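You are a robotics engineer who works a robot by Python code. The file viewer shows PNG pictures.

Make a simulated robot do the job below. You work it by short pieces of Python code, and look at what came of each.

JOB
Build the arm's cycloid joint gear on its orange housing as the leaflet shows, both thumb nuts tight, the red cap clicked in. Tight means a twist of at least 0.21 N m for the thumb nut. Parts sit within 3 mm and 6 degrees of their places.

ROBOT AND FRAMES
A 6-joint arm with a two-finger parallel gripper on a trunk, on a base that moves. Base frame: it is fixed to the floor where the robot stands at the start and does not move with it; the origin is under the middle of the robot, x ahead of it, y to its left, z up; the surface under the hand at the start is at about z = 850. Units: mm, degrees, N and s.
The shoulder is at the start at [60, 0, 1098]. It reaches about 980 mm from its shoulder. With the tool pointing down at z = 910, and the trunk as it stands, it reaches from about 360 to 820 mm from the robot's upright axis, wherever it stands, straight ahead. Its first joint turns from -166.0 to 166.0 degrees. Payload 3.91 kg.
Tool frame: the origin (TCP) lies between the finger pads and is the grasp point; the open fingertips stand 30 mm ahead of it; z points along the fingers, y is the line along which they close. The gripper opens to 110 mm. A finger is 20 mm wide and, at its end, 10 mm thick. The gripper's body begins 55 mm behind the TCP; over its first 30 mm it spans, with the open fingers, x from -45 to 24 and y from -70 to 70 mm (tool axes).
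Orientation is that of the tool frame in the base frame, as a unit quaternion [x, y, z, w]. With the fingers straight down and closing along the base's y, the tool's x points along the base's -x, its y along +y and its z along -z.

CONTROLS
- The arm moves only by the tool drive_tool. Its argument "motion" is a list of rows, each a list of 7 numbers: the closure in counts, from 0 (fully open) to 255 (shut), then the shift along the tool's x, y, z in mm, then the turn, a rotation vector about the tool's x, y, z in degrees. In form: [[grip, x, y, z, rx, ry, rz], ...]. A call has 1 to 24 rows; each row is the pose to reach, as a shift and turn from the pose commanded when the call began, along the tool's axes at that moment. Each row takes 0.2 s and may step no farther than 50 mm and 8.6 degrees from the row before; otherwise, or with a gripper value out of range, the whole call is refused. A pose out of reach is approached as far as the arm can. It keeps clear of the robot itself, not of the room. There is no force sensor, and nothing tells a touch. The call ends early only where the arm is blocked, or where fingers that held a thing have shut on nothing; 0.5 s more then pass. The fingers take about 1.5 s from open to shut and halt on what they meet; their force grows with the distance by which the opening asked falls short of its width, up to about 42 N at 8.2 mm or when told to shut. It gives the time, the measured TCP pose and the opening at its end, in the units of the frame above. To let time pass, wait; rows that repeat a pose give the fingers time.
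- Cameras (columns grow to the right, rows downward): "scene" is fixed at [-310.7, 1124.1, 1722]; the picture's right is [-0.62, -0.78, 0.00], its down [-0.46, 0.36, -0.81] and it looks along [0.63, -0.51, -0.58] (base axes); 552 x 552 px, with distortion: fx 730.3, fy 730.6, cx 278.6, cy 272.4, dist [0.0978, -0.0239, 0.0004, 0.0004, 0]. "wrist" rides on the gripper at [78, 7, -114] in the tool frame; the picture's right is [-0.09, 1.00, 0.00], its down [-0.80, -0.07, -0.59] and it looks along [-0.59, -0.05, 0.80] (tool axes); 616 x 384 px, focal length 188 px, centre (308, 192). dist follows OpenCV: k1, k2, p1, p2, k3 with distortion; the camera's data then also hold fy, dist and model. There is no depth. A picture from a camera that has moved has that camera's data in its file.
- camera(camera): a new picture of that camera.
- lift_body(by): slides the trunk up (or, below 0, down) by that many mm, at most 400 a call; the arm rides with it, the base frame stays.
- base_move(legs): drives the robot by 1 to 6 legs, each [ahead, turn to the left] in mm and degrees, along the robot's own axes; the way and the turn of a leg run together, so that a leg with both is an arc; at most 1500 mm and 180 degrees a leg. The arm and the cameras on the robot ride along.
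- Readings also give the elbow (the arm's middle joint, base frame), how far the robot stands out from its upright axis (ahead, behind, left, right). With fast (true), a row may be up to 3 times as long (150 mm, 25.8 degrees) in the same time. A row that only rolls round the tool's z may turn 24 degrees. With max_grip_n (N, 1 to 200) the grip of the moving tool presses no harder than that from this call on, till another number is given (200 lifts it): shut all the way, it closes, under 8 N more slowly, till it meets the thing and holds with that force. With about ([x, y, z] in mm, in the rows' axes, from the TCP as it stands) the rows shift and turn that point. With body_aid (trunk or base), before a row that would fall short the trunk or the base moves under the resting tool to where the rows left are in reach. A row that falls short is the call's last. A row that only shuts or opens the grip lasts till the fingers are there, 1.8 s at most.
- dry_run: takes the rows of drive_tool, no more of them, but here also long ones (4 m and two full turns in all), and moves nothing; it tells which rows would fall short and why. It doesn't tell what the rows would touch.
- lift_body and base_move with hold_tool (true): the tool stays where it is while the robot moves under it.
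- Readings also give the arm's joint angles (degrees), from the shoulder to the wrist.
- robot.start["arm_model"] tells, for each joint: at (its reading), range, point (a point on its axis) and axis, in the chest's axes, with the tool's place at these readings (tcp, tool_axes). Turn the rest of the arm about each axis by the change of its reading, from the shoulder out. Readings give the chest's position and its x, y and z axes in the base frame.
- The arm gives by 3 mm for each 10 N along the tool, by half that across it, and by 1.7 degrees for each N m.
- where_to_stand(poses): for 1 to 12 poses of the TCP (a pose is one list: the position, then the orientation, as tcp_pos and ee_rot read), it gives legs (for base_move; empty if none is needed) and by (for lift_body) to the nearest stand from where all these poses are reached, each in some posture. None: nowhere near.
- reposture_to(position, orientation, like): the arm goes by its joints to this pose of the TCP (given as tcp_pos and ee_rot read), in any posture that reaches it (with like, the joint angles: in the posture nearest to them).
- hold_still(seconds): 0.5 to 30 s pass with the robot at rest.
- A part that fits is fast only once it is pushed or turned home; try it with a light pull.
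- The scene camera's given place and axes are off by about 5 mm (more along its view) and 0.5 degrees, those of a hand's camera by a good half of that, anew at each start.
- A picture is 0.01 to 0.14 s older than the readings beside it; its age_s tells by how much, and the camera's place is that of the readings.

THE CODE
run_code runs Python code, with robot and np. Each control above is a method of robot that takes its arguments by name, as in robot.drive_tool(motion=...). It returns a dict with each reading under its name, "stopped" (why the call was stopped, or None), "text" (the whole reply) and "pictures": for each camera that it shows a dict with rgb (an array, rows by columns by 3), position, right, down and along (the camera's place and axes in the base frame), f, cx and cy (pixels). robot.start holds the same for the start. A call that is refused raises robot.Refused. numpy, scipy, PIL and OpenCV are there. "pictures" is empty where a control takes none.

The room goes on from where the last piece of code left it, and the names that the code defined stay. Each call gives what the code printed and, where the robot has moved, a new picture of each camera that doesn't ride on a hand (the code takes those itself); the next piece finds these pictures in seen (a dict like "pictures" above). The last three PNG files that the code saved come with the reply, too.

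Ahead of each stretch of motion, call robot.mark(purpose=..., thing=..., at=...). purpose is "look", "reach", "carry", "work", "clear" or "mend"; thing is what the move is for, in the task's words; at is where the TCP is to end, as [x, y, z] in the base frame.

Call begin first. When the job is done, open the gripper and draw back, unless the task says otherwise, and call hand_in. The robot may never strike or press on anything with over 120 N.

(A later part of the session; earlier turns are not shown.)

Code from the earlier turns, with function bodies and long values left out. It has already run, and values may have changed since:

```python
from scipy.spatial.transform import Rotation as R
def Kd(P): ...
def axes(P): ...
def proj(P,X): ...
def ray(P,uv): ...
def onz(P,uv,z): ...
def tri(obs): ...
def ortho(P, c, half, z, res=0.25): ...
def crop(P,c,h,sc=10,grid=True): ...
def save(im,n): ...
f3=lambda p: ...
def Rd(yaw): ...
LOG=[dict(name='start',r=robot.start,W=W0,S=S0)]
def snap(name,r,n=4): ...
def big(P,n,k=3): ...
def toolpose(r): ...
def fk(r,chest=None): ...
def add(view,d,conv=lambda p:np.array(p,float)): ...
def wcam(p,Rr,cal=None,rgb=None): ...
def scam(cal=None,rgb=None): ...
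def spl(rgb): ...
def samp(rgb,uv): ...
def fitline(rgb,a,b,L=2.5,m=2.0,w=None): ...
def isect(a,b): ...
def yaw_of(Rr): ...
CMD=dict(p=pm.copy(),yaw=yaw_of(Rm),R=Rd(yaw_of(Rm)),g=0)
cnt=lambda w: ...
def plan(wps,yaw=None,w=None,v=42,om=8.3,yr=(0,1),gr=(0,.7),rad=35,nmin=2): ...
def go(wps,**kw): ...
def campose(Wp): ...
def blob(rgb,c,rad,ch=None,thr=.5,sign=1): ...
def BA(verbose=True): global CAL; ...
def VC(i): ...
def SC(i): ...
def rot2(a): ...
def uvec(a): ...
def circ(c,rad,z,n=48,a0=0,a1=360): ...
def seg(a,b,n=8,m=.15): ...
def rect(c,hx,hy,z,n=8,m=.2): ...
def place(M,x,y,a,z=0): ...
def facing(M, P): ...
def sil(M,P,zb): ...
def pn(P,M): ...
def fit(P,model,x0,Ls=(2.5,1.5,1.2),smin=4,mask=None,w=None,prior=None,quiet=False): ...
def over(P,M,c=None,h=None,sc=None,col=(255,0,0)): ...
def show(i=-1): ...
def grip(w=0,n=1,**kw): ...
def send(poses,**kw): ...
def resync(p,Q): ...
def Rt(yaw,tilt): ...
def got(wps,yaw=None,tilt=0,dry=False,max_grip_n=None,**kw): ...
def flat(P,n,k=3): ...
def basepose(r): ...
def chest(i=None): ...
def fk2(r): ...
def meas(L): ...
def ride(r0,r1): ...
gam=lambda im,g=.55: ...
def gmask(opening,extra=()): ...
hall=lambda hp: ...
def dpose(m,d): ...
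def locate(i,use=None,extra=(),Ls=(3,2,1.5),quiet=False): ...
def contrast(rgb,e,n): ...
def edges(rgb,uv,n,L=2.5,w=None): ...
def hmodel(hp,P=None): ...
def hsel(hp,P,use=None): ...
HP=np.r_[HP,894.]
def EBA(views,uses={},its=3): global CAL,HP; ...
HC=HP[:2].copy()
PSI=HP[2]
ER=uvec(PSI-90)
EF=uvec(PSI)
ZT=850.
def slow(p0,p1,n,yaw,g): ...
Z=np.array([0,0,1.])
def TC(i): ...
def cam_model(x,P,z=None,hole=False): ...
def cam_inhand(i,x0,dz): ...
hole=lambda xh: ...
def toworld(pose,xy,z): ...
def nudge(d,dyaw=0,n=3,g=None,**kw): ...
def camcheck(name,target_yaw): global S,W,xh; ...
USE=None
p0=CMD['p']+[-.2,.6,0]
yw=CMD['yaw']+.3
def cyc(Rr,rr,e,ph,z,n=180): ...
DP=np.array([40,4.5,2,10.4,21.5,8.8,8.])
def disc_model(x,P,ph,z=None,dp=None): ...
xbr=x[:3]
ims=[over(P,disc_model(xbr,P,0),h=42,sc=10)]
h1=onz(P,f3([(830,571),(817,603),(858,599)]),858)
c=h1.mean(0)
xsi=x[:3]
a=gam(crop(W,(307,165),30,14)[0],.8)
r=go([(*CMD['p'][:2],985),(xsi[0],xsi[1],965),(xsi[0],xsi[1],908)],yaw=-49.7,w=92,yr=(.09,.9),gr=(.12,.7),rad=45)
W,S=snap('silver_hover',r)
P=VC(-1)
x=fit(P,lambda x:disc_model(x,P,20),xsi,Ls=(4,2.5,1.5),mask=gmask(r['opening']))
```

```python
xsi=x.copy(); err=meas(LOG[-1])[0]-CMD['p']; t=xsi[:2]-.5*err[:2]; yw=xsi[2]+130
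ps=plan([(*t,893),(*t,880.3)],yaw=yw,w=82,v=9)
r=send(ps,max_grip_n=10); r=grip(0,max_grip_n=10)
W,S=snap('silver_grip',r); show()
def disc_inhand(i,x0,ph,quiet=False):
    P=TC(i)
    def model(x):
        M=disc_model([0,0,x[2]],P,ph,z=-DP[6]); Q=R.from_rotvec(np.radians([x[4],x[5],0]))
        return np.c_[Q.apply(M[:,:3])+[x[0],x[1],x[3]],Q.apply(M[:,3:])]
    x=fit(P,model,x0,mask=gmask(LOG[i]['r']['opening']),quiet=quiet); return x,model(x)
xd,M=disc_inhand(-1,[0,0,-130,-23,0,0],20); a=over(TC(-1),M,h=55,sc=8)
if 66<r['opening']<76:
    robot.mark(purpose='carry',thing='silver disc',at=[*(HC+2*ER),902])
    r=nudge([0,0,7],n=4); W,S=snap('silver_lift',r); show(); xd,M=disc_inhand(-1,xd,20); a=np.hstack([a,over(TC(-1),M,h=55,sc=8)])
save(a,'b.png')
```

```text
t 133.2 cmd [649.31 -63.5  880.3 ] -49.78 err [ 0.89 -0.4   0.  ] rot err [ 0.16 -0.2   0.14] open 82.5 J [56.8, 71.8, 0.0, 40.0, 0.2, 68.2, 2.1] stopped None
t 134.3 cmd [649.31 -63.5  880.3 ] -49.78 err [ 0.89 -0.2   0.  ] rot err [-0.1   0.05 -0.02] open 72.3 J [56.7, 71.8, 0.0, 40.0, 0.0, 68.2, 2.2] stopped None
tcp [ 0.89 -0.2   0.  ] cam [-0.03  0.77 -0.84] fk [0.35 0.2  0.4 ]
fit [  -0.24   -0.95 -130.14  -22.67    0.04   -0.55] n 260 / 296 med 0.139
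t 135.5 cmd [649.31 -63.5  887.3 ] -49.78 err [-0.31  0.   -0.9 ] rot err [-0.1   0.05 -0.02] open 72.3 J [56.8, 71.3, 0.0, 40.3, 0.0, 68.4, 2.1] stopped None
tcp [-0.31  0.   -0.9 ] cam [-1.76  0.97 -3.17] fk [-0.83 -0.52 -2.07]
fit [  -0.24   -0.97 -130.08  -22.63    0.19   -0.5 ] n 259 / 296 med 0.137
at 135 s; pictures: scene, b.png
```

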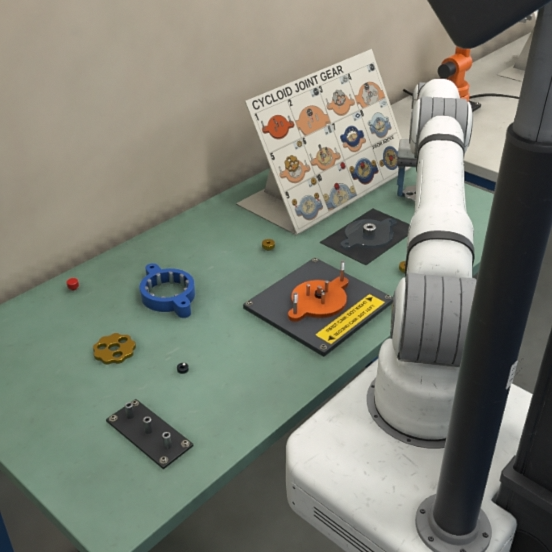

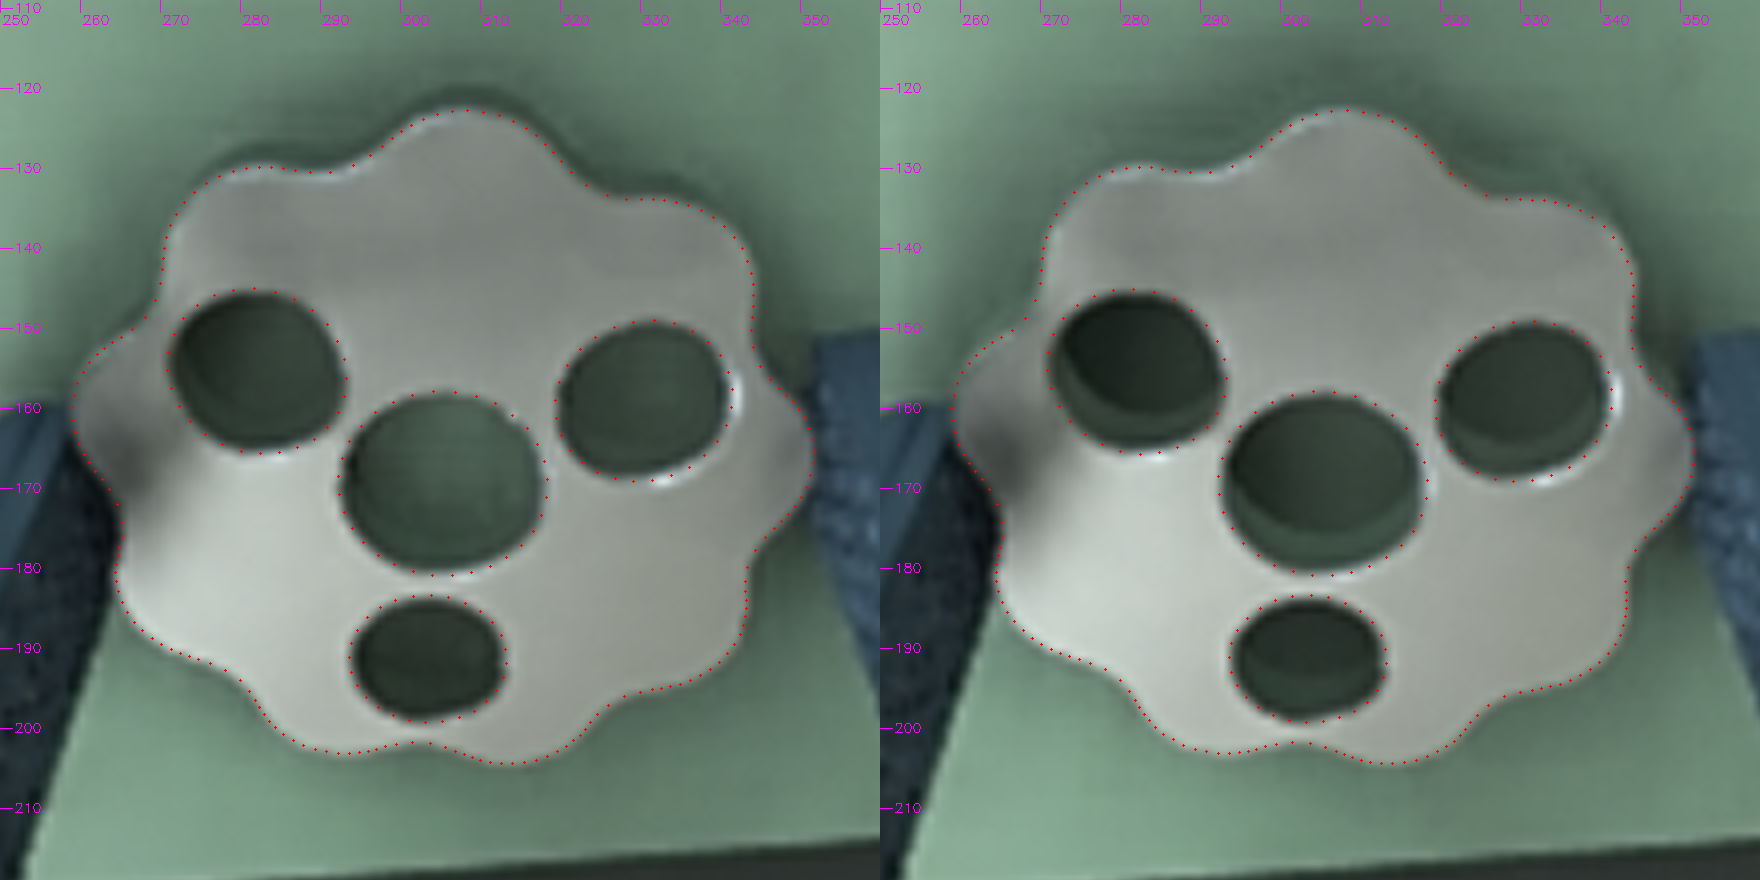

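```python
def idx(name): return [i for i,L in enumerate(LOG) if L['name']==name][-1]
i=idx('camA_rel'); locate(i,extra=LOG[i-1]['extra']); P=VC(i)
camA=fit(P,lambda x:cam_model([x[0],x[1],PSI-90],P,871.2),[*(HC+2*ER)],mask=lambda uv:(uv[:,1]>163.5)&~((uv[:,1]>178)&(abs(uv[:,0]-308)<7)))
print('cam A off',camA-HC-2*ER)
yw=PSI-90-xd[2]-120; t=camA-rot2(yw)@xd[:2]
ps=plan([(*CMD['p'][:2],968),(*t,968),(*t,927)],yaw=yw,v=34,rad=35,yr=(.1,.85)); ps+=slow(ps[-1][0],(*t,913.5),4,yw,255)
r=send(ps)
def disccheck(name,ph,target):
    global xd,W,S
    W,S=snap(name,r); xd,M=disc_inhand(-1,xd,ph)
    LOG[-1]['extra']=[proj(TC(-1),np.vstack([M[:,:3],M[:,:3]-[0,0,8]]))]
    pp,Q=locate(-1,extra=LOG[-1]['extra'],use=USE)
    hb=toworld((pp,Q),xd[:2],xd[3]-8); dy=(yaw_of(Q)+xd[2]-(PSI-90)+60)%120-60; print('disc bottom',hb,'off',hb[:2]-target,'yaw off',dy)
    return hb,dy
hb,dy=disccheck('silver_over',20,camA)
save(over(VC(-1),hall(HP)[hsel(HP,VC(-1))],c=(305,140),h=(85,75),sc=9,col=(0,0,255)),'a.png')
```

```text
fit [-0.53 -1.08  0.29 -0.03  0.04  0.02] n 164 / 322 med 0.128
pose [492.6  378.08 902.93] vs cmd [ 0.94 -0.04  0.93] [ 0.07  0.32 -0.26]
fit [491.32 380.85] n 59 / 96 med 0.247
cam A off [0.42 0.36]
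t 140.3 cmd [492.32 380.94 913.5 ] -71.47 err [-0.72 -0.74 -0.7 ] rot err [-0.09  0.07 -0.3 ] open 72.3 J [26.5, 23.8, 0.0, 134.9, -0.3, 21.4, 54.8] stopped None
fit [   0.27   -0.9  -130.04  -23.07   -0.21   -0.45] n 259 / 296 med 0.161
fit [-0.05 -0.17  0.61  0.19 -0.16  0.03] n 128 / 323 med 0.128
pose [491.72 380.13 913.57] vs cmd [-0.6  -0.81  0.07] [ 0.12 -0.05 -0.28]
disc bottom [490.98 379.66 882.49] off [-0.33 -1.2 ] yaw off -0.2378883089278787
at 140 s; pictures: scene, a.png
```

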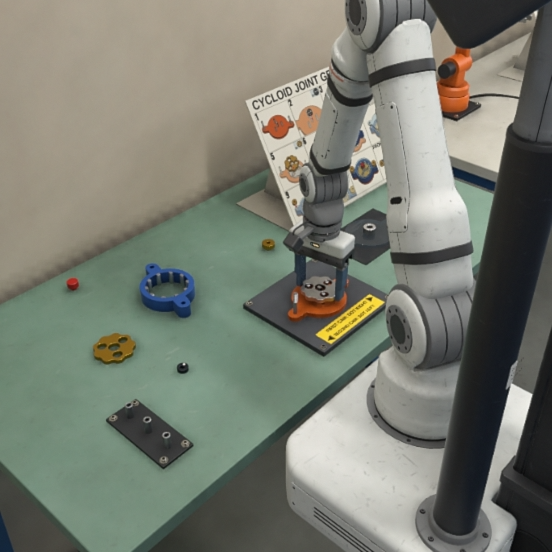

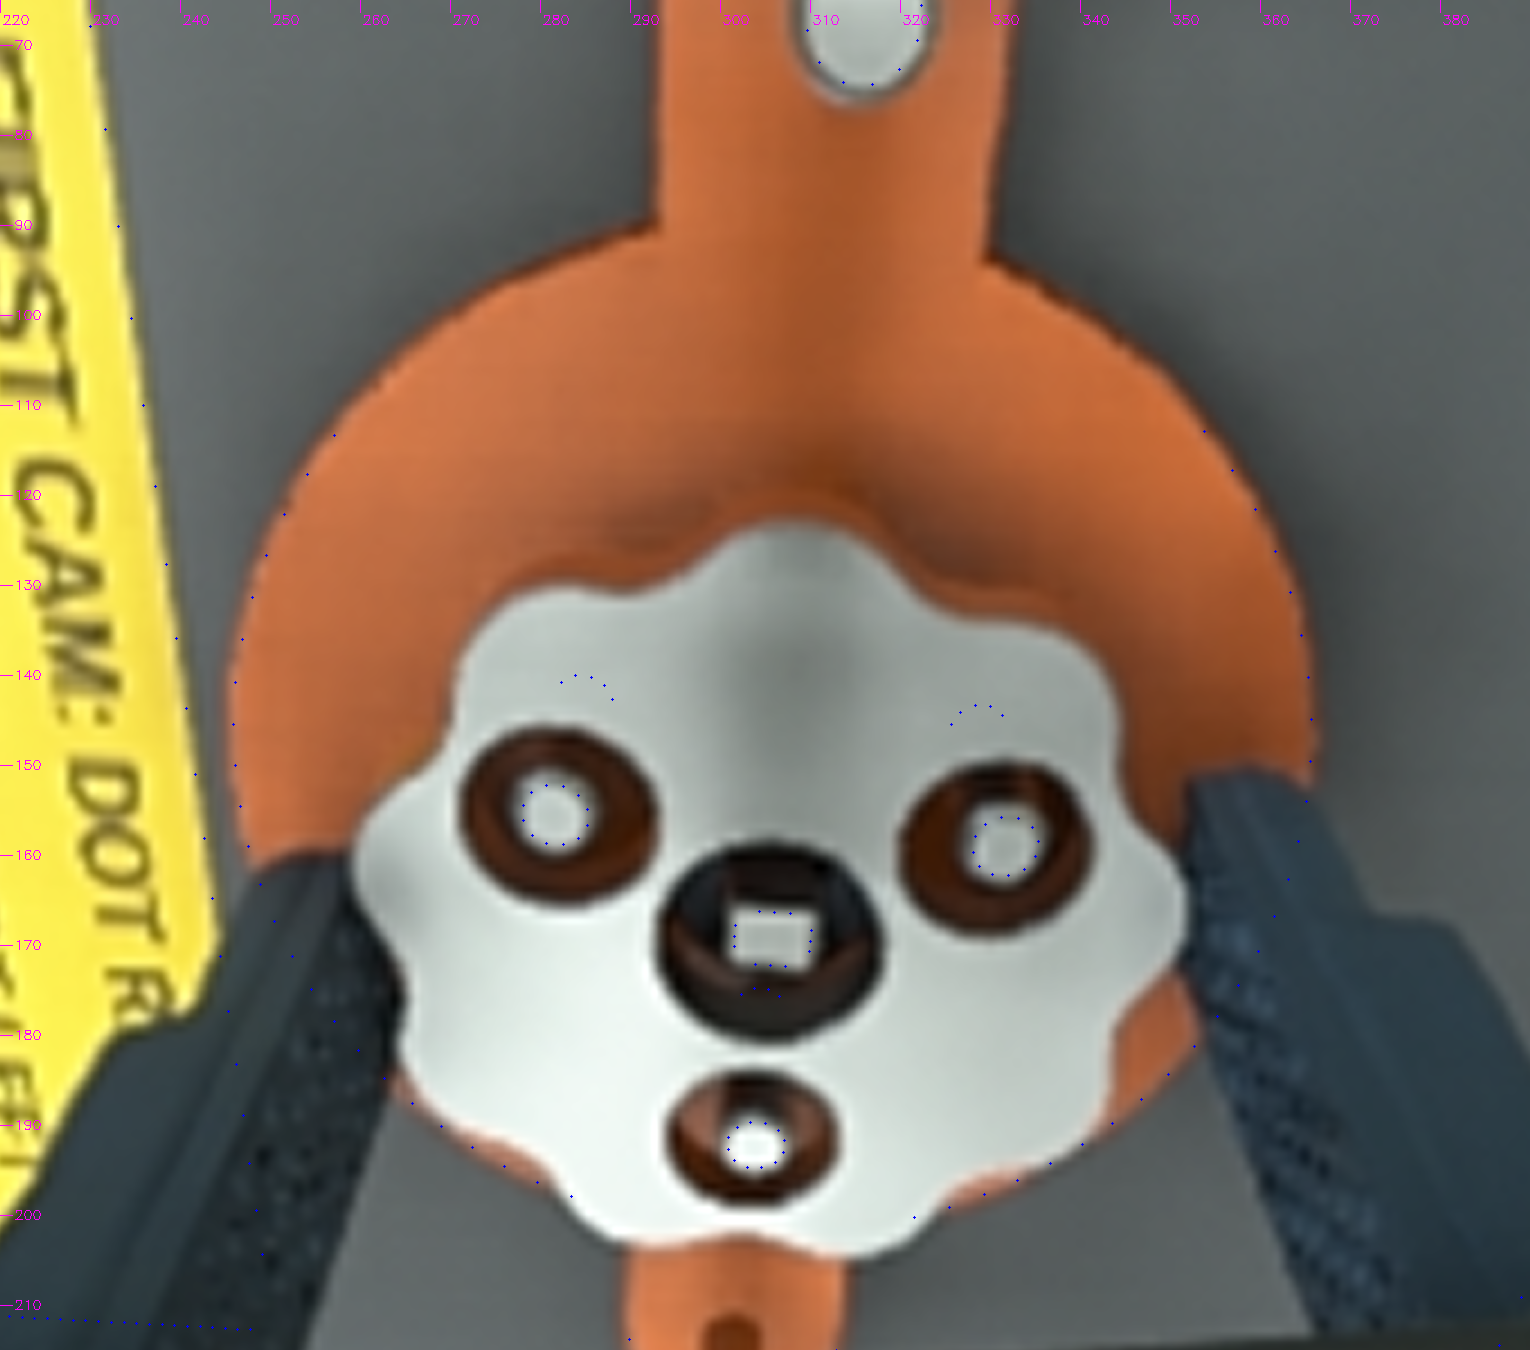

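```python
TA=HC+2*ER+[.25,.15]
r=nudge([-.25,.3,-1.0],.1)
hb,dy=disccheck('silver_2',20,TA)
```

```text
t 141.2 cmd [492.07 381.24 912.5 ] -71.37 err [ 0.83  1.16 -2.  ] rot err [-0.12  0.23 -0.4 ] open 72.3 J [26.2, 24.0, 0.0, 134.9, -0.4, 21.1, 55.0] stopped None
fit [   0.27   -0.9  -130.05  -23.14   -0.2    -0.5 ] n 259 / 296 med 0.155
fit [-0.39 -0.6   0.44  0.16 -0.2  -0.08] n 129 / 323 med 0.151
pose [492.21 381.52 911.77] vs cmd [ 0.14  0.28 -0.73] [ 0.07 -0.06 -0.39]
disc bottom [491.48 381.02 880.64] off [0.33 0.38] yaw off -0.2622558350708317
at 141 s; pictures: scene
```

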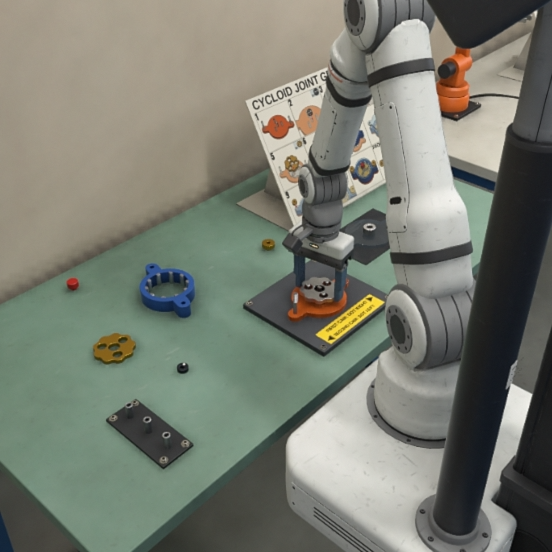

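```python
def sink(dxy,zs,dyaw=0,**kw):
    p0=CMD['p']+[dxy[0],dxy[1],0]; return send([(p0-Z*d,CMD['yaw']+dyaw,CMD['g']) for d in zs],**kw)
r=sink([-.35,-.3],(.5,1.3,2.4,3.8,5.5,7.3,8.8,9.8,10.4),.1)
hb,dy=disccheck('silver_3',20,HC+2*ER); show(); save(gam(crop(W,(305,160),(70,55),11)[0],.8),'a.png')
```

```text
t 143.4 cmd [491.72 380.94 902.1 ] -71.27 err [-0.12 -0.14  1.  ] rot err [-0.09  0.07  0.08] open 72.3 J [26.3, 25.4, 0.0, 135.0, -0.4, 19.6, 54.4] stopped None
fit [   0.32   -0.85 -130.15  -23.29   -0.31   -0.53] n 251 / 296 med 0.141
fit [-0.39 -0.41 -0.24  0.21 -0.14 -0.11] n 141 / 324 med 0.139
pose [491.62 381.02 902.66] vs cmd [-0.1   0.08  0.56] [ 0.09 -0.09  0.03]
disc bottom [490.96 380.49 871.37] off [0.06 0.  ] yaw off 0.16483602431499378
tcp [-0.12 -0.14  1.  ] cam [0.15 1.24 0.37] fk [0.9  0.35 1.08]
at 143 s; pictures: scene, a.png
```

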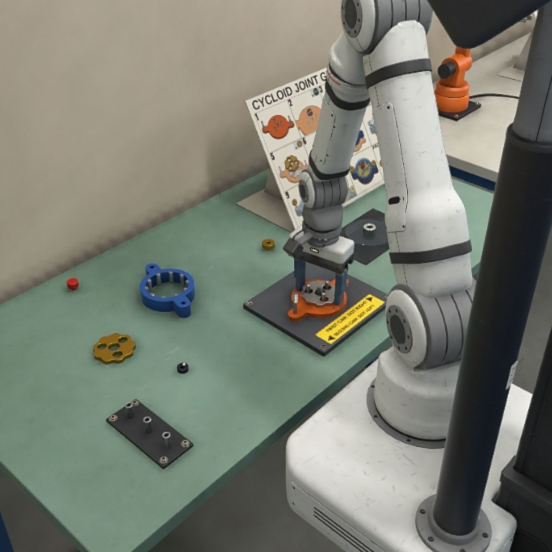

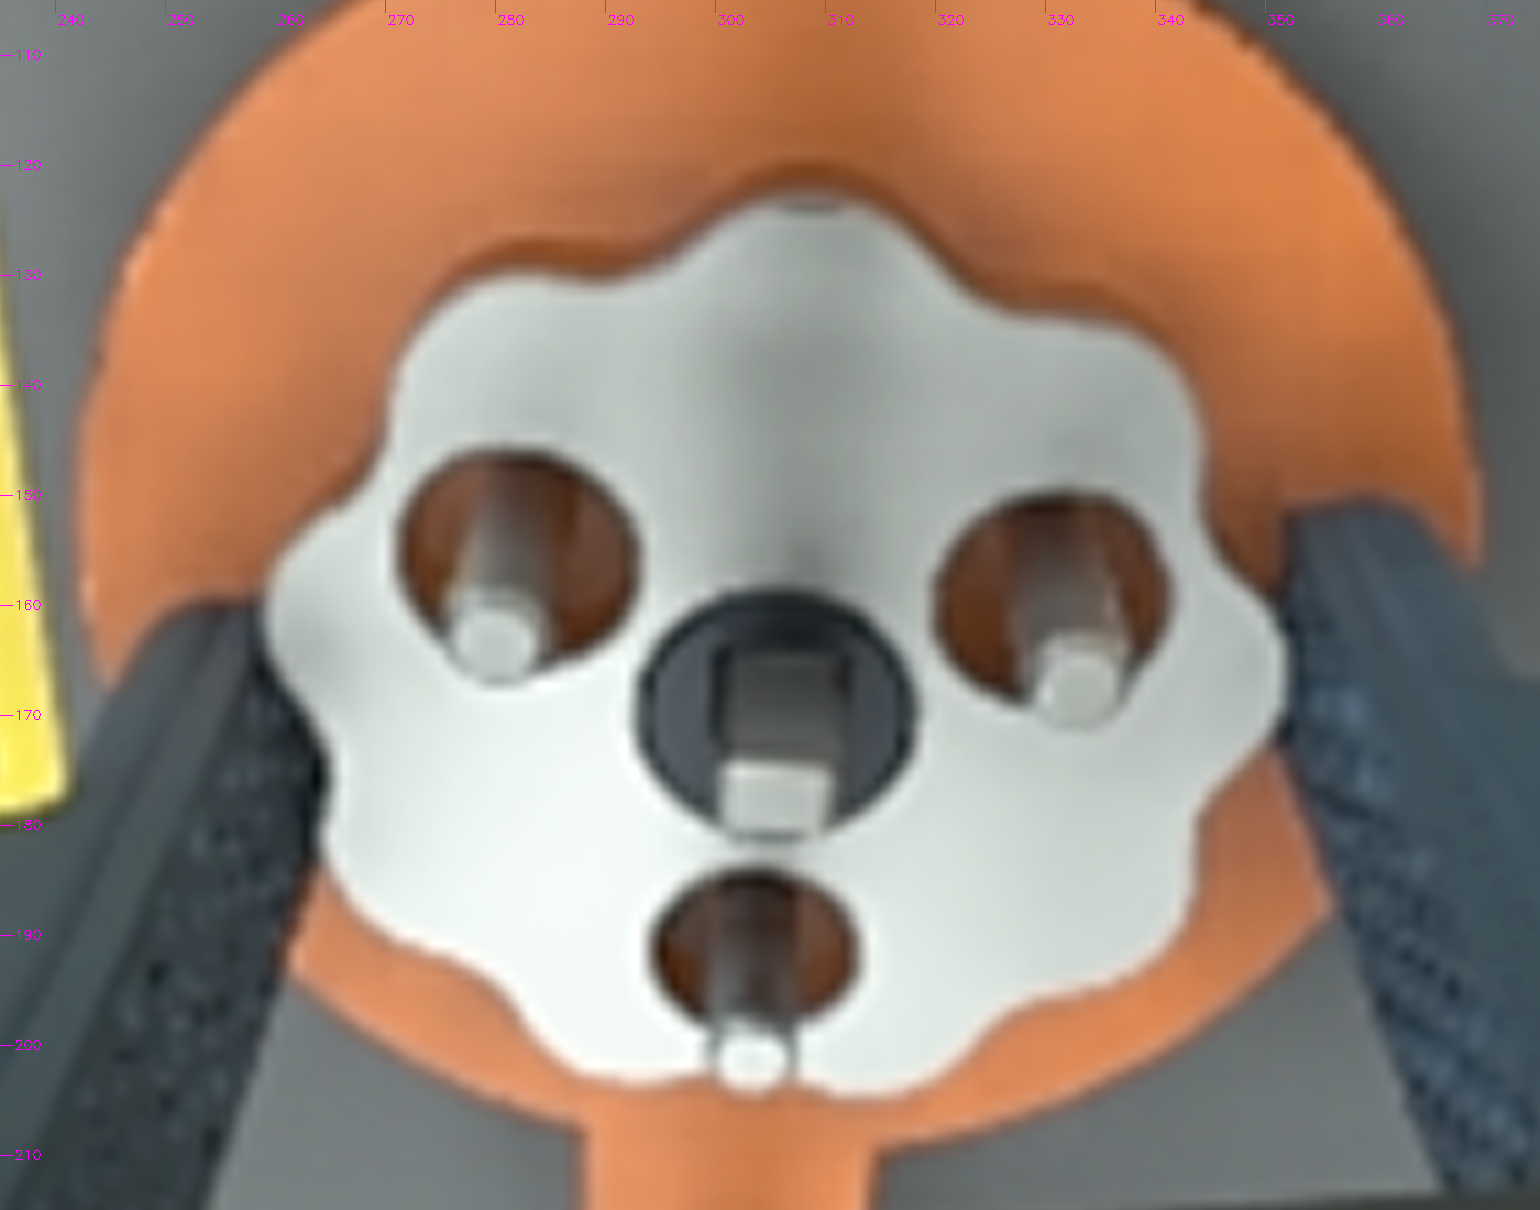

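```python
robot.mark(purpose='clear',thing='silver disc',at=[*CMD['p'][:2],940])
r=grip(80); W,S=snap('silver_rel',r)
xb=np.array([504.3,679.8,-59.8]); yw=xb[2]-60; t=xb[:2]+3*uvec(yw)
robot.mark(purpose='reach',thing='second cam',at=[*t,880.5])
r=go([(*CMD['p'][:2],972),(*t,966),(*t,900)],yaw=yw,w=34,yr=(.15,.85),gr=(.15,.8),rad=32,v=38)
W,S=snap('camB_hover',r); show()
P=VC(-1); xb=fit(P,lambda x:cam_model(x,P,hole=True),xb,Ls=(3.5,2,1.2))
save(over(P,cam_model(xb,P,hole=True),h=35,sc=12),'a.png')
i=idx('silver_rel'); locate(i,extra=LOG[i-1]['extra']); P=VC(i); x=fit(P,lambda x:disc_model(x,P,20,z=x[3]),[*(HC+2*ER),PSI-90,871.4],mask=gmask(80)); print(x[:2]-HC-2*ER,x[2]-PSI+90)
```

```text
t 144.0 cmd [491.72 380.94 902.1 ] -71.27 err [ 0.08 -0.14  1.  ] rot err [-0.09  0.07  0.08] open 80.1 J [26.3, 25.4, 0.0, 135.0, -0.3, 19.5, 54.4] stopped None
t 147.3 cmd [502.81 677.2  900.  ] -119.8 err [-0.51 -1.5   0.1 ] rot err [-0.26 -0.02 -0.2 ] open 38.4 J [-18.5, 28.7, 0.0, 128.2, -0.4, 23.2, 147.9] stopped None
tcp [-0.51 -1.5   0.1 ] cam [-0.87  0.92  0.52] fk [-0.76 -0.11  1.12]
fit [504.62 680.53 -58.37] n 120 / 120 med 0.111
fit [-0.54 -0.38 -0.29  0.23 -0.14 -0.08] n 135 / 324 med 0.16
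pose [491.68 381.06 902.58] vs cmd [-0.04  0.12  0.48] [ 0.12 -0.14  0.02]
fit [490.84 380.63 -81.41 871.53] n 281 / 296 med 0.155
[-0.06  0.14] 0.144719390317249
at 147 s; pictures: scene, a.png
```

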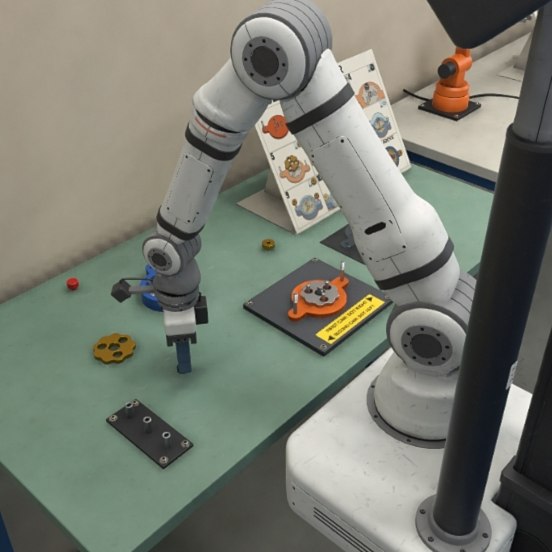

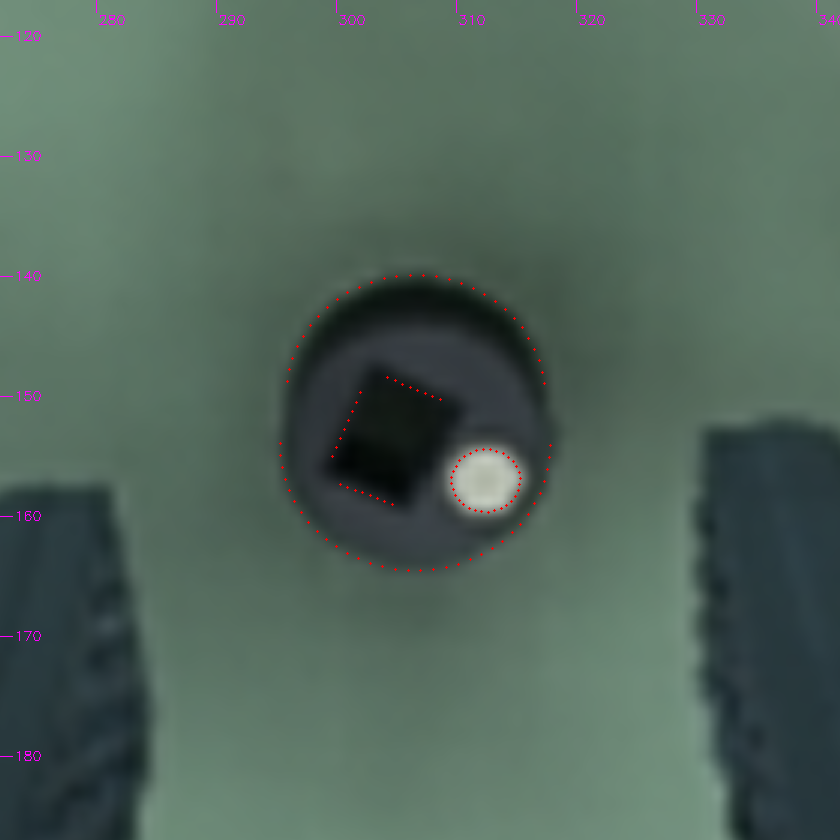

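```python
t=xb[:2]+3*uvec(yw)+[.1,-.2]
r=go([(*t,890),(*t,879.9)],w=27,v=6,max_grip_n=6); r=grip(0,max_grip_n=6)
W,S=snap('camB_grip',r); show(); DZ=float(np.clip(meas(LOG[-1])[0][2]-849.8,30.2,31.3)); print(DZ)
xh=cam_inhand(-1,[-3,0,60],DZ); x0=xh.copy(); ims=[over(TC(-1),cam_model(xh,TC(-1),-DZ,True),h=22,sc=12)]
assert 18<r['opening']<21
robot.mark(purpose='carry',thing='second cam',at=[*(HC+4*uvec(38)),911])
r=nudge([0,0,6],n=4); W,S=snap('camB_lift',r); xh=cam_inhand(-1,xh,DZ); ims.append(over(TC(-1),cam_model(xh,TC(-1),-DZ,True),h=22,sc=12))
if np.abs(xh-x0)[:2].max()<.25:
    yw=PSI+90-xh[2]; t=HC-rot2(yw)@hole(xh); print(yw,t,(t-HC)@uvec(yw))
    ps=plan([(*CMD['p'][:2],938),(*(HC+50*EF-66*ER),941),(*t,941),(*t,933)],yaw=yw,v=30,rad=40,yr=(.03,.98),om=8.55); print(len(ps))
    ps+=slow(ps[-1][0],(*t,929),24-len(ps),yw,255) if len(ps)<24 else []
    r=send(ps); hb,dy=camcheck('camB_over',PSI+90); ims.append(crop(W,(307,172),22,12)[0])
save(gam(np.hstack(ims),.8),'b.png')
```

```text
t 149.0 cmd [503.23 677.73 879.9 ] -119.8 err [ 0.47 -0.83 -0.1 ] rot err [-0.26 -0.02 -0.2 ] open 26.1 J [-18.4, 31.7, 0.0, 127.8, -0.5, 20.7, 147.9] stopped None
t 150.0 cmd [503.23 677.73 879.9 ] -119.8 err [ 0.17 -0.13  0.3 ] rot err [-0.04 -0.16  0.06] open 19.1 J [-18.3, 31.6, 0.0, 128.0, -0.1, 20.3, 147.5] stopped None
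tcp [ 0.17 -0.13  0.3 ] cam [0.71 1.56 0.63] fk [ 0.88 -0.8   1.25]
30.844157878017654
fit [-2.68 -0.1  61.82] n 93 / 120 med 0.189
t 151.1 cmd [503.23 677.73 885.9 ] -119.8 err [0.17 0.57 0.1 ] rot err [-0.04 -0.16  0.06] open 19.1 J [-18.5, 30.9, 0.0, 128.0, -0.2, 21.0, 147.7] stopped None
fit [-2.61 -0.01 61.75] n 87 / 120 med 0.17
36.696598503883585 [492.4  386.01] 3.5566170623889946
21
t 156.4 cmd [492.4  386.01 929.  ] 36.7 err [-0.3  -0.71 -0.1 ] rot err [ 0.25 -0.04 -0.23] open 19.1 J [25.8, 21.4, 0.0, 134.7, 0.5, 24.0, -53.5] stopped None
fit [-2.63  0.12 60.67] n 85 / 120 med 0.215
fit [-0.33 -0.61  0.57 -0.05  0.09 -0.  ] n 215 / 310 med 0.133
pose [492.95 385.21 929.39] vs cmd [ 0.55 -0.81  0.39] [ 0.19  0.14 -0.26]
hole bottom [490.93 381.86 898.54] off [ 0.33 -0.6 ] yaw off -1.348018018050766
at 156 s; pictures: scene, b.png
```

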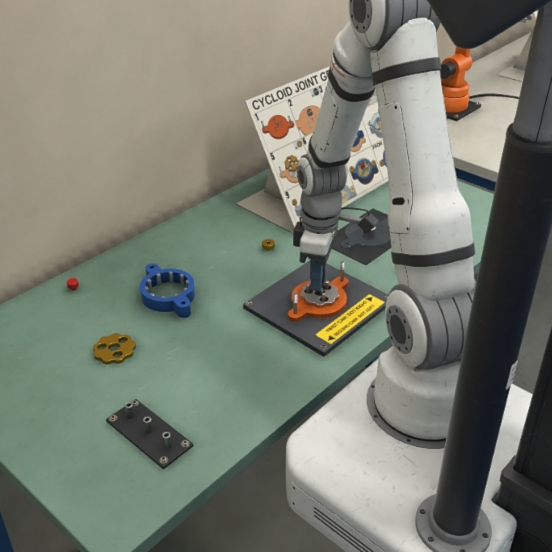

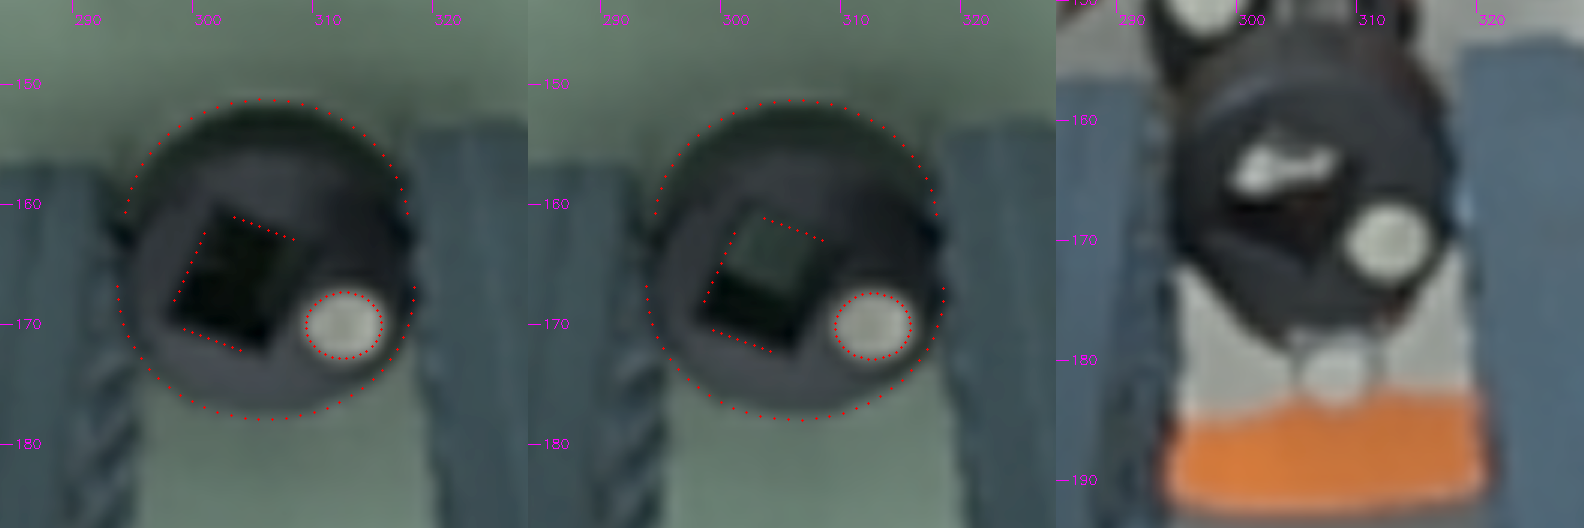

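```python
USE=('label','plate','orange','orangeB','studs')
xh0=np.array([-2.63,0,61.4])
def cam_inhand(i,x0,dz): print('dot',blob(LOG[i]['W']['rgb'],(312.6,170.2),4.3)); return xh0
r=sink([0,0],(1,1.9,2.5),.6); hb,dy=camcheck('camB_2',PSI+90)
off=hb[:2]-HC; lag=LOG[-1]['pose'][0][:2]-CMD['p'][:2]
if np.abs(off).max()<.8:
    r=sink(-(off-.5*lag),(.7,1.7,2.9,4.1,5.2,6)); hb,dy=camcheck('camB_3',PSI+90)
save(gam(crop(W,(307,165),35,12)[0],.8),'a.png')
```

```text
t 157.3 cmd [492.4  386.01 926.5 ] 37.3 err [-1.    0.69  0.2 ] rot err [ 0.33  0.11 -0.32] open 19.1 J [25.7, 21.7, 0.0, 134.8, 0.5, 23.7, -53.9] stopped None
dot [312.65 170.09]
fit [ 0.43 -0.66  0.62  0.01  0.05 -0.03] n 183 / 249 med 0.11
pose [492.67 386.01 927.15] vs cmd [ 0.28 -0.01  0.65] [ 0.27  0.16 -0.37]
hole bottom [490.78 382.6  896.3 ] off [0.17 0.13] yaw off -0.12431807521750216
t 158.7 cmd [492.37 385.88 920.5 ] 37.3 err [-0.07 -0.48  1.3 ] rot err [ 0.43  0.15 -0.32] open 19.1 J [25.9, 22.5, 0.0, 134.9, 0.8, 22.8, -54.4] stopped None
dot [312.67 170.1 ]
fit [-0.23 -0.32  0.42  0.02 -0.03 -0.05] n 174 / 249 med 0.119
pose [492.14 385.33 921.97] vs cmd [-0.23 -0.55  1.47] [ 0.37  0.07 -0.35]
hole bottom [490.29 381.97 891.11] off [-0.31 -0.49] yaw off -0.10776448716393361
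at 159 s; pictures: scene, a.png
```

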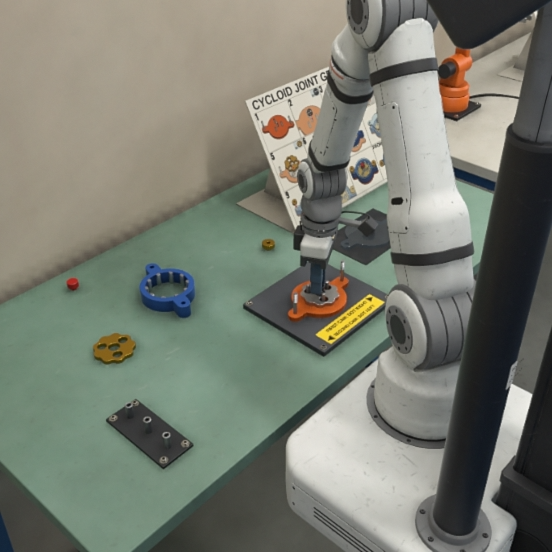

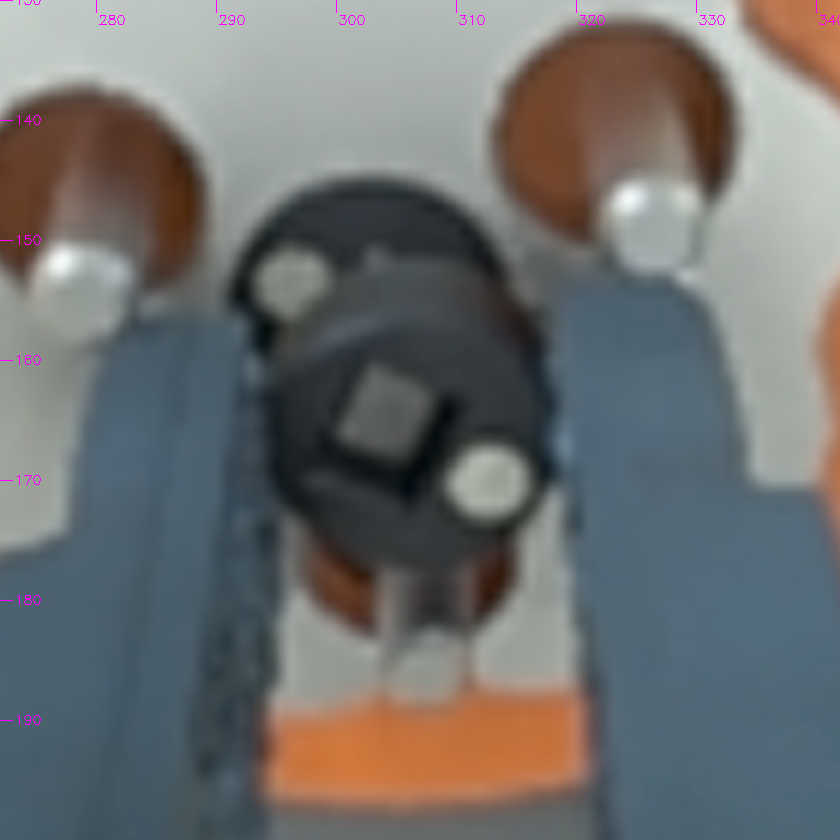

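```python
r=sink([.2,.25],(1.5,4,6.8,8.9,9.9)); hb,dy=camcheck('camB_4',PSI+90); ims=[gam(crop(W,(307,165),35,12)[0],.8)]
if hb[2]<882:
    robot.mark(purpose='clear',thing='second cam',at=[*CMD['p'][:2],940])
    r=grip(26); W,S=snap('camB_rel',r); locate(-1,use=USE); P=VC(-1)
    camB=fit(P,lambda x:cam_model(x,P,880.4),[*(HC-2*ER),PSI+90],prior=[2,2,1]); print('cam B off',camB[:2]-HC+2*ER)
    ims=[gam(over(P,cam_model(camB,P,880.4),h=35,sc=12),.8)]
    robot.mark(purpose='reach',thing='brass disc',at=[xbr[0],xbr[1],880.5])
    r=go([(*CMD['p'][:2],972),(*xbr[:2],966),(*xbr[:2],903)],yaw=xbr[2]+110,w=90,yr=(.15,.85),gr=(.1,.6),rad=32,v=38)
    W,S=snap('brass_hover',r); show()
    P=VC(-1); x=fit(P,lambda x:disc_model(x,P,0),xbr,Ls=(4,2.5,1.5),mask=gmask(r['opening'])); ims.append(over(P,disc_model(x,P,0),h=60,sc=7))
save(np.hstack(ims),'b.png')
```

```text
t 160.0 cmd [492.57 386.13 910.6 ] 37.3 err [-0.47  0.37  1.4 ] rot err [ 0.33  0.11 -0.32] open 19.1 J [25.8, 23.9, 0.0, 135.0, 0.5, 21.2, -54.0] stopped None
dot [312.7  170.15]
fit [-0.3  -0.62  0.33  0.    0.02 -0.06] n 168 / 251 med 0.126
pose [492.39 385.52 912.13] vs cmd [-0.18 -0.61  1.53] [ 0.24  0.11 -0.4 ]
hole bottom [490.51 382.09 881.27] off [-0.1  -0.37] yaw off -0.15454164210819954
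t 160.5 cmd [492.57 386.13 910.6 ] 37.3 err [-0.37  0.37  1.2 ] rot err [0.11 0.04 0.26] open 26.3 J [25.8, 24.0, 0.0, 135.0, 0.5, 21.2, -54.5] stopped None
fit [ 0.46 -0.16  0.32  0.08  0.02 -0.05] n 168 / 251 med 0.095
pose [492.56 385.47 911.93] vs cmd [-0.   -0.66  1.33] [0.26 0.12 0.13]
fit [490.62 384.31  97.94] n 89 / 96 med 0.118
cam B off [ 0.3  -0.14]
t 163.9 cmd [622.25 746.38 903.  ] 37.28 err [-0.05  2.02 -0.4 ] rot err [-0.36 -0.    0.17] open 90.4 J [-19.3, 40.7, 0.0, 101.7, -0.3, 37.7, -8.7] stopped None
tcp [-0.05  2.02 -0.4 ] cam [ 0.53  3.04 -2.66] fk [ 0.39  2.27 -0.64]
fit [622.76 745.96 -72.51] n 296 / 296 med 0.164
at 164 s; pictures: scene, b.png
```

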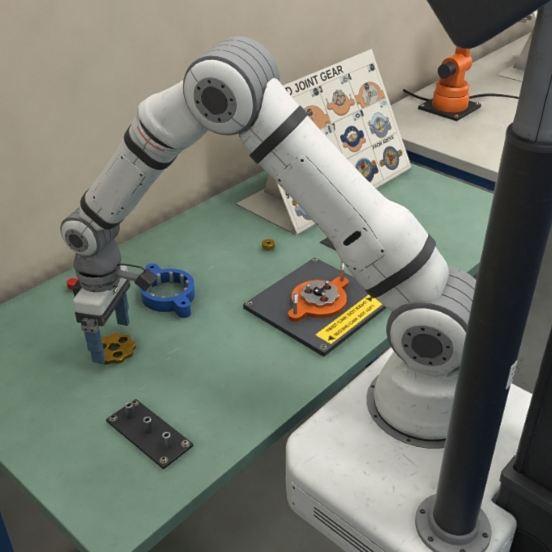

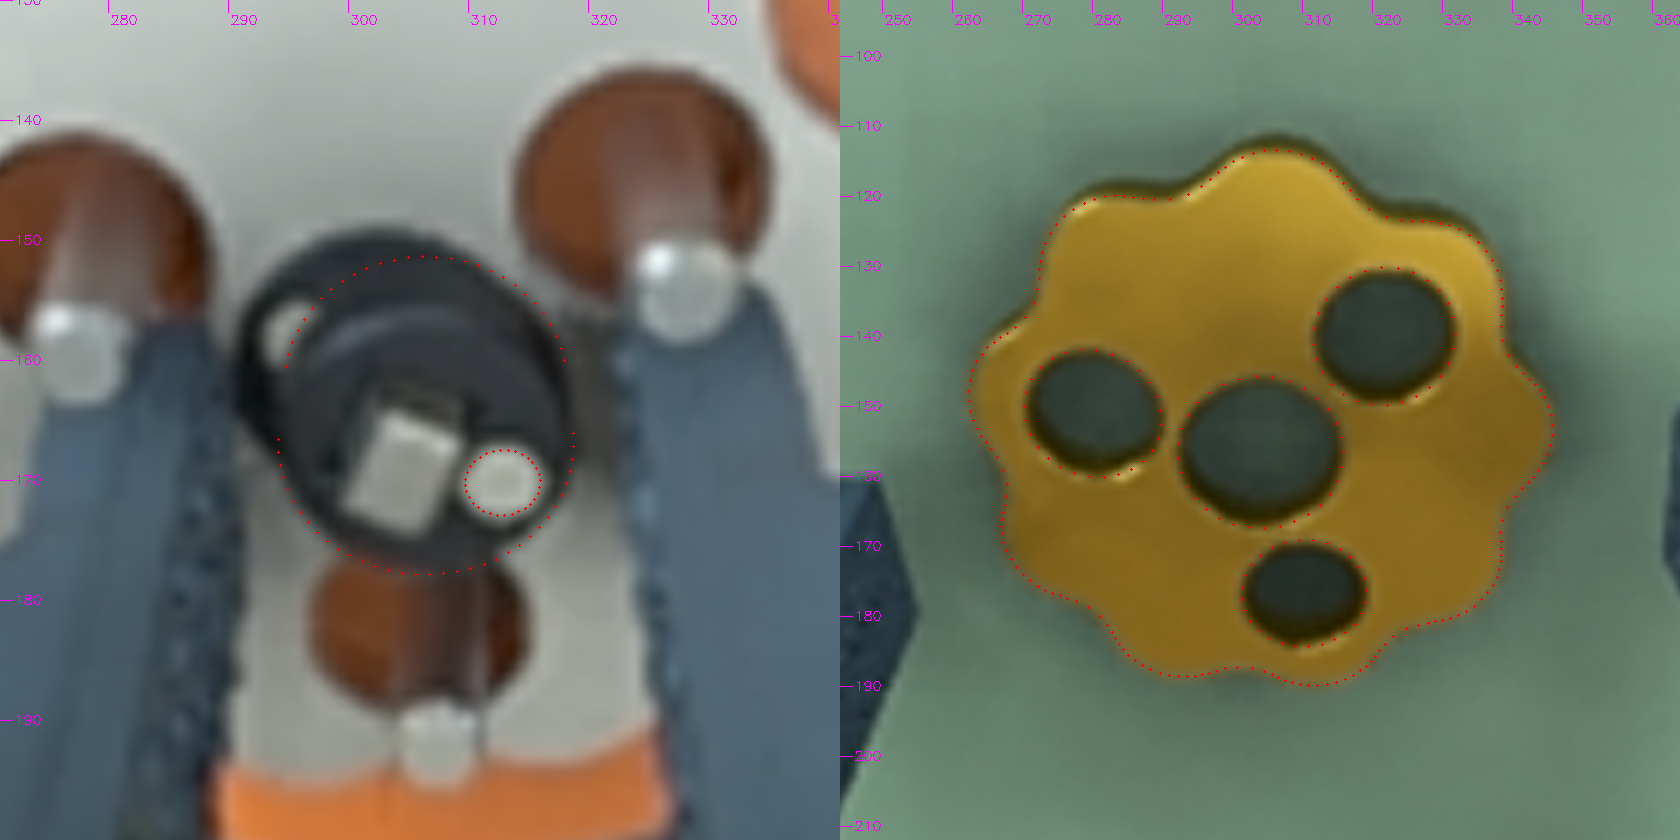

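```python
xbr=x.copy(); yw=xbr[2]+110; t=xbr[:2]+.95*uvec(yw+90)-[.1,.6]
r=go([(*t,892),(*t,880.5)],yaw=yw,w=81,v=7,max_grip_n=10); r=grip(0,max_grip_n=10)
W,S=snap('brass_grip',r); show(); xd,M=disc_inhand(-1,[0,-1,-110,-23,0,0],0); x0=xd.copy()
assert 70<r['opening']<75
robot.mark(purpose='carry',thing='brass disc',at=[*(HC-2*ER),911])
r=nudge([0,0,8],n=3); W,S=snap('brass_lift',r); xd,M=disc_inhand(-1,xd,0)
assert np.abs(xd-x0).max()<.8
TB=HC-2*ER+[.2,-.1]; yw=PSI-90-xd[2]; t=TB-rot2(yw)@xd[:2]+[0,.3]
ps=plan([(*CMD['p'][:2],968),(*t,968),(*t,931)],yaw=yw,v=32,rad=30,yr=(.1,.85)); ps+=slow(ps[-1][0],(*t,924),5,yw,255)
r=send(ps); hb,dy=disccheck('brass_over',0,TB)
save(over(VC(-1),hall(HP)[hsel(HP,VC(-1))],c=(305,150),h=(85,65),sc=9,col=(0,0,255)),'a.png')
```

```text
t 165.4 cmd [622.08 746.11 880.5 ] 37.49 err [-0.28 -1.21  0.6 ] rot err [-0.25  0.03 -0.04] open 81.5 J [-19.0, 42.7, 0.0, 102.2, -0.3, 35.3, -9.0] stopped None
t 166.6 cmd [622.08 746.11 880.5 ] 37.49 err [ 0.02 -1.21  0.6 ] rot err [ 0.07 -0.22  0.07] open 72.1 J [-19.0, 42.6, 0.0, 102.4, 0.0, 34.9, -9.3] stopped None
tcp [ 0.02 -1.21  0.6 ] cam [-1.4  -0.17 -0.03] fk [-0.89 -0.61  0.82]
fit [   1.31   -0.98 -109.96  -23.52    0.26   -0.57] n 258 / 296 med 0.167
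t 167.6 cmd [622.08 746.11 888.5 ] 37.49 err [ 0.62 -0.31  0.2 ] rot err [ 0.07 -0.22  0.07] open 72.1 J [-19.0, 41.8, 0.0, 102.3, 0.0, 35.8, -9.3] stopped None
fit [   1.19   -0.94 -109.82  -23.3     0.52   -0.19] n 257 / 296 med 0.157
t 172.5 cmd [489.02 384.91 924.  ] 28.27 err [-0.62 -0.01 -0.8 ] rot err [-0.25  0.06  0.11] open 72.1 J [25.9, 21.9, 0.0, 135.5, -0.4, 22.6, -44.7] stopped None
fit [   1.18   -1.05 -109.76  -23.15    0.29   -0.39] n 256 / 296 med 0.149
fit [-0.54 -0.44  0.32  0.03  0.19  0.02] n 148 / 249 med 0.118
pose [488.82 384.76 923.26] vs cmd [-0.2  -0.15 -0.74] [-0.16  0.23  0.11]
disc bottom [490.23 384.3  892.1 ] off [-0.29 -0.04] yaw off 0.16975385410739818
at 173 s; pictures: scene, a.png
```

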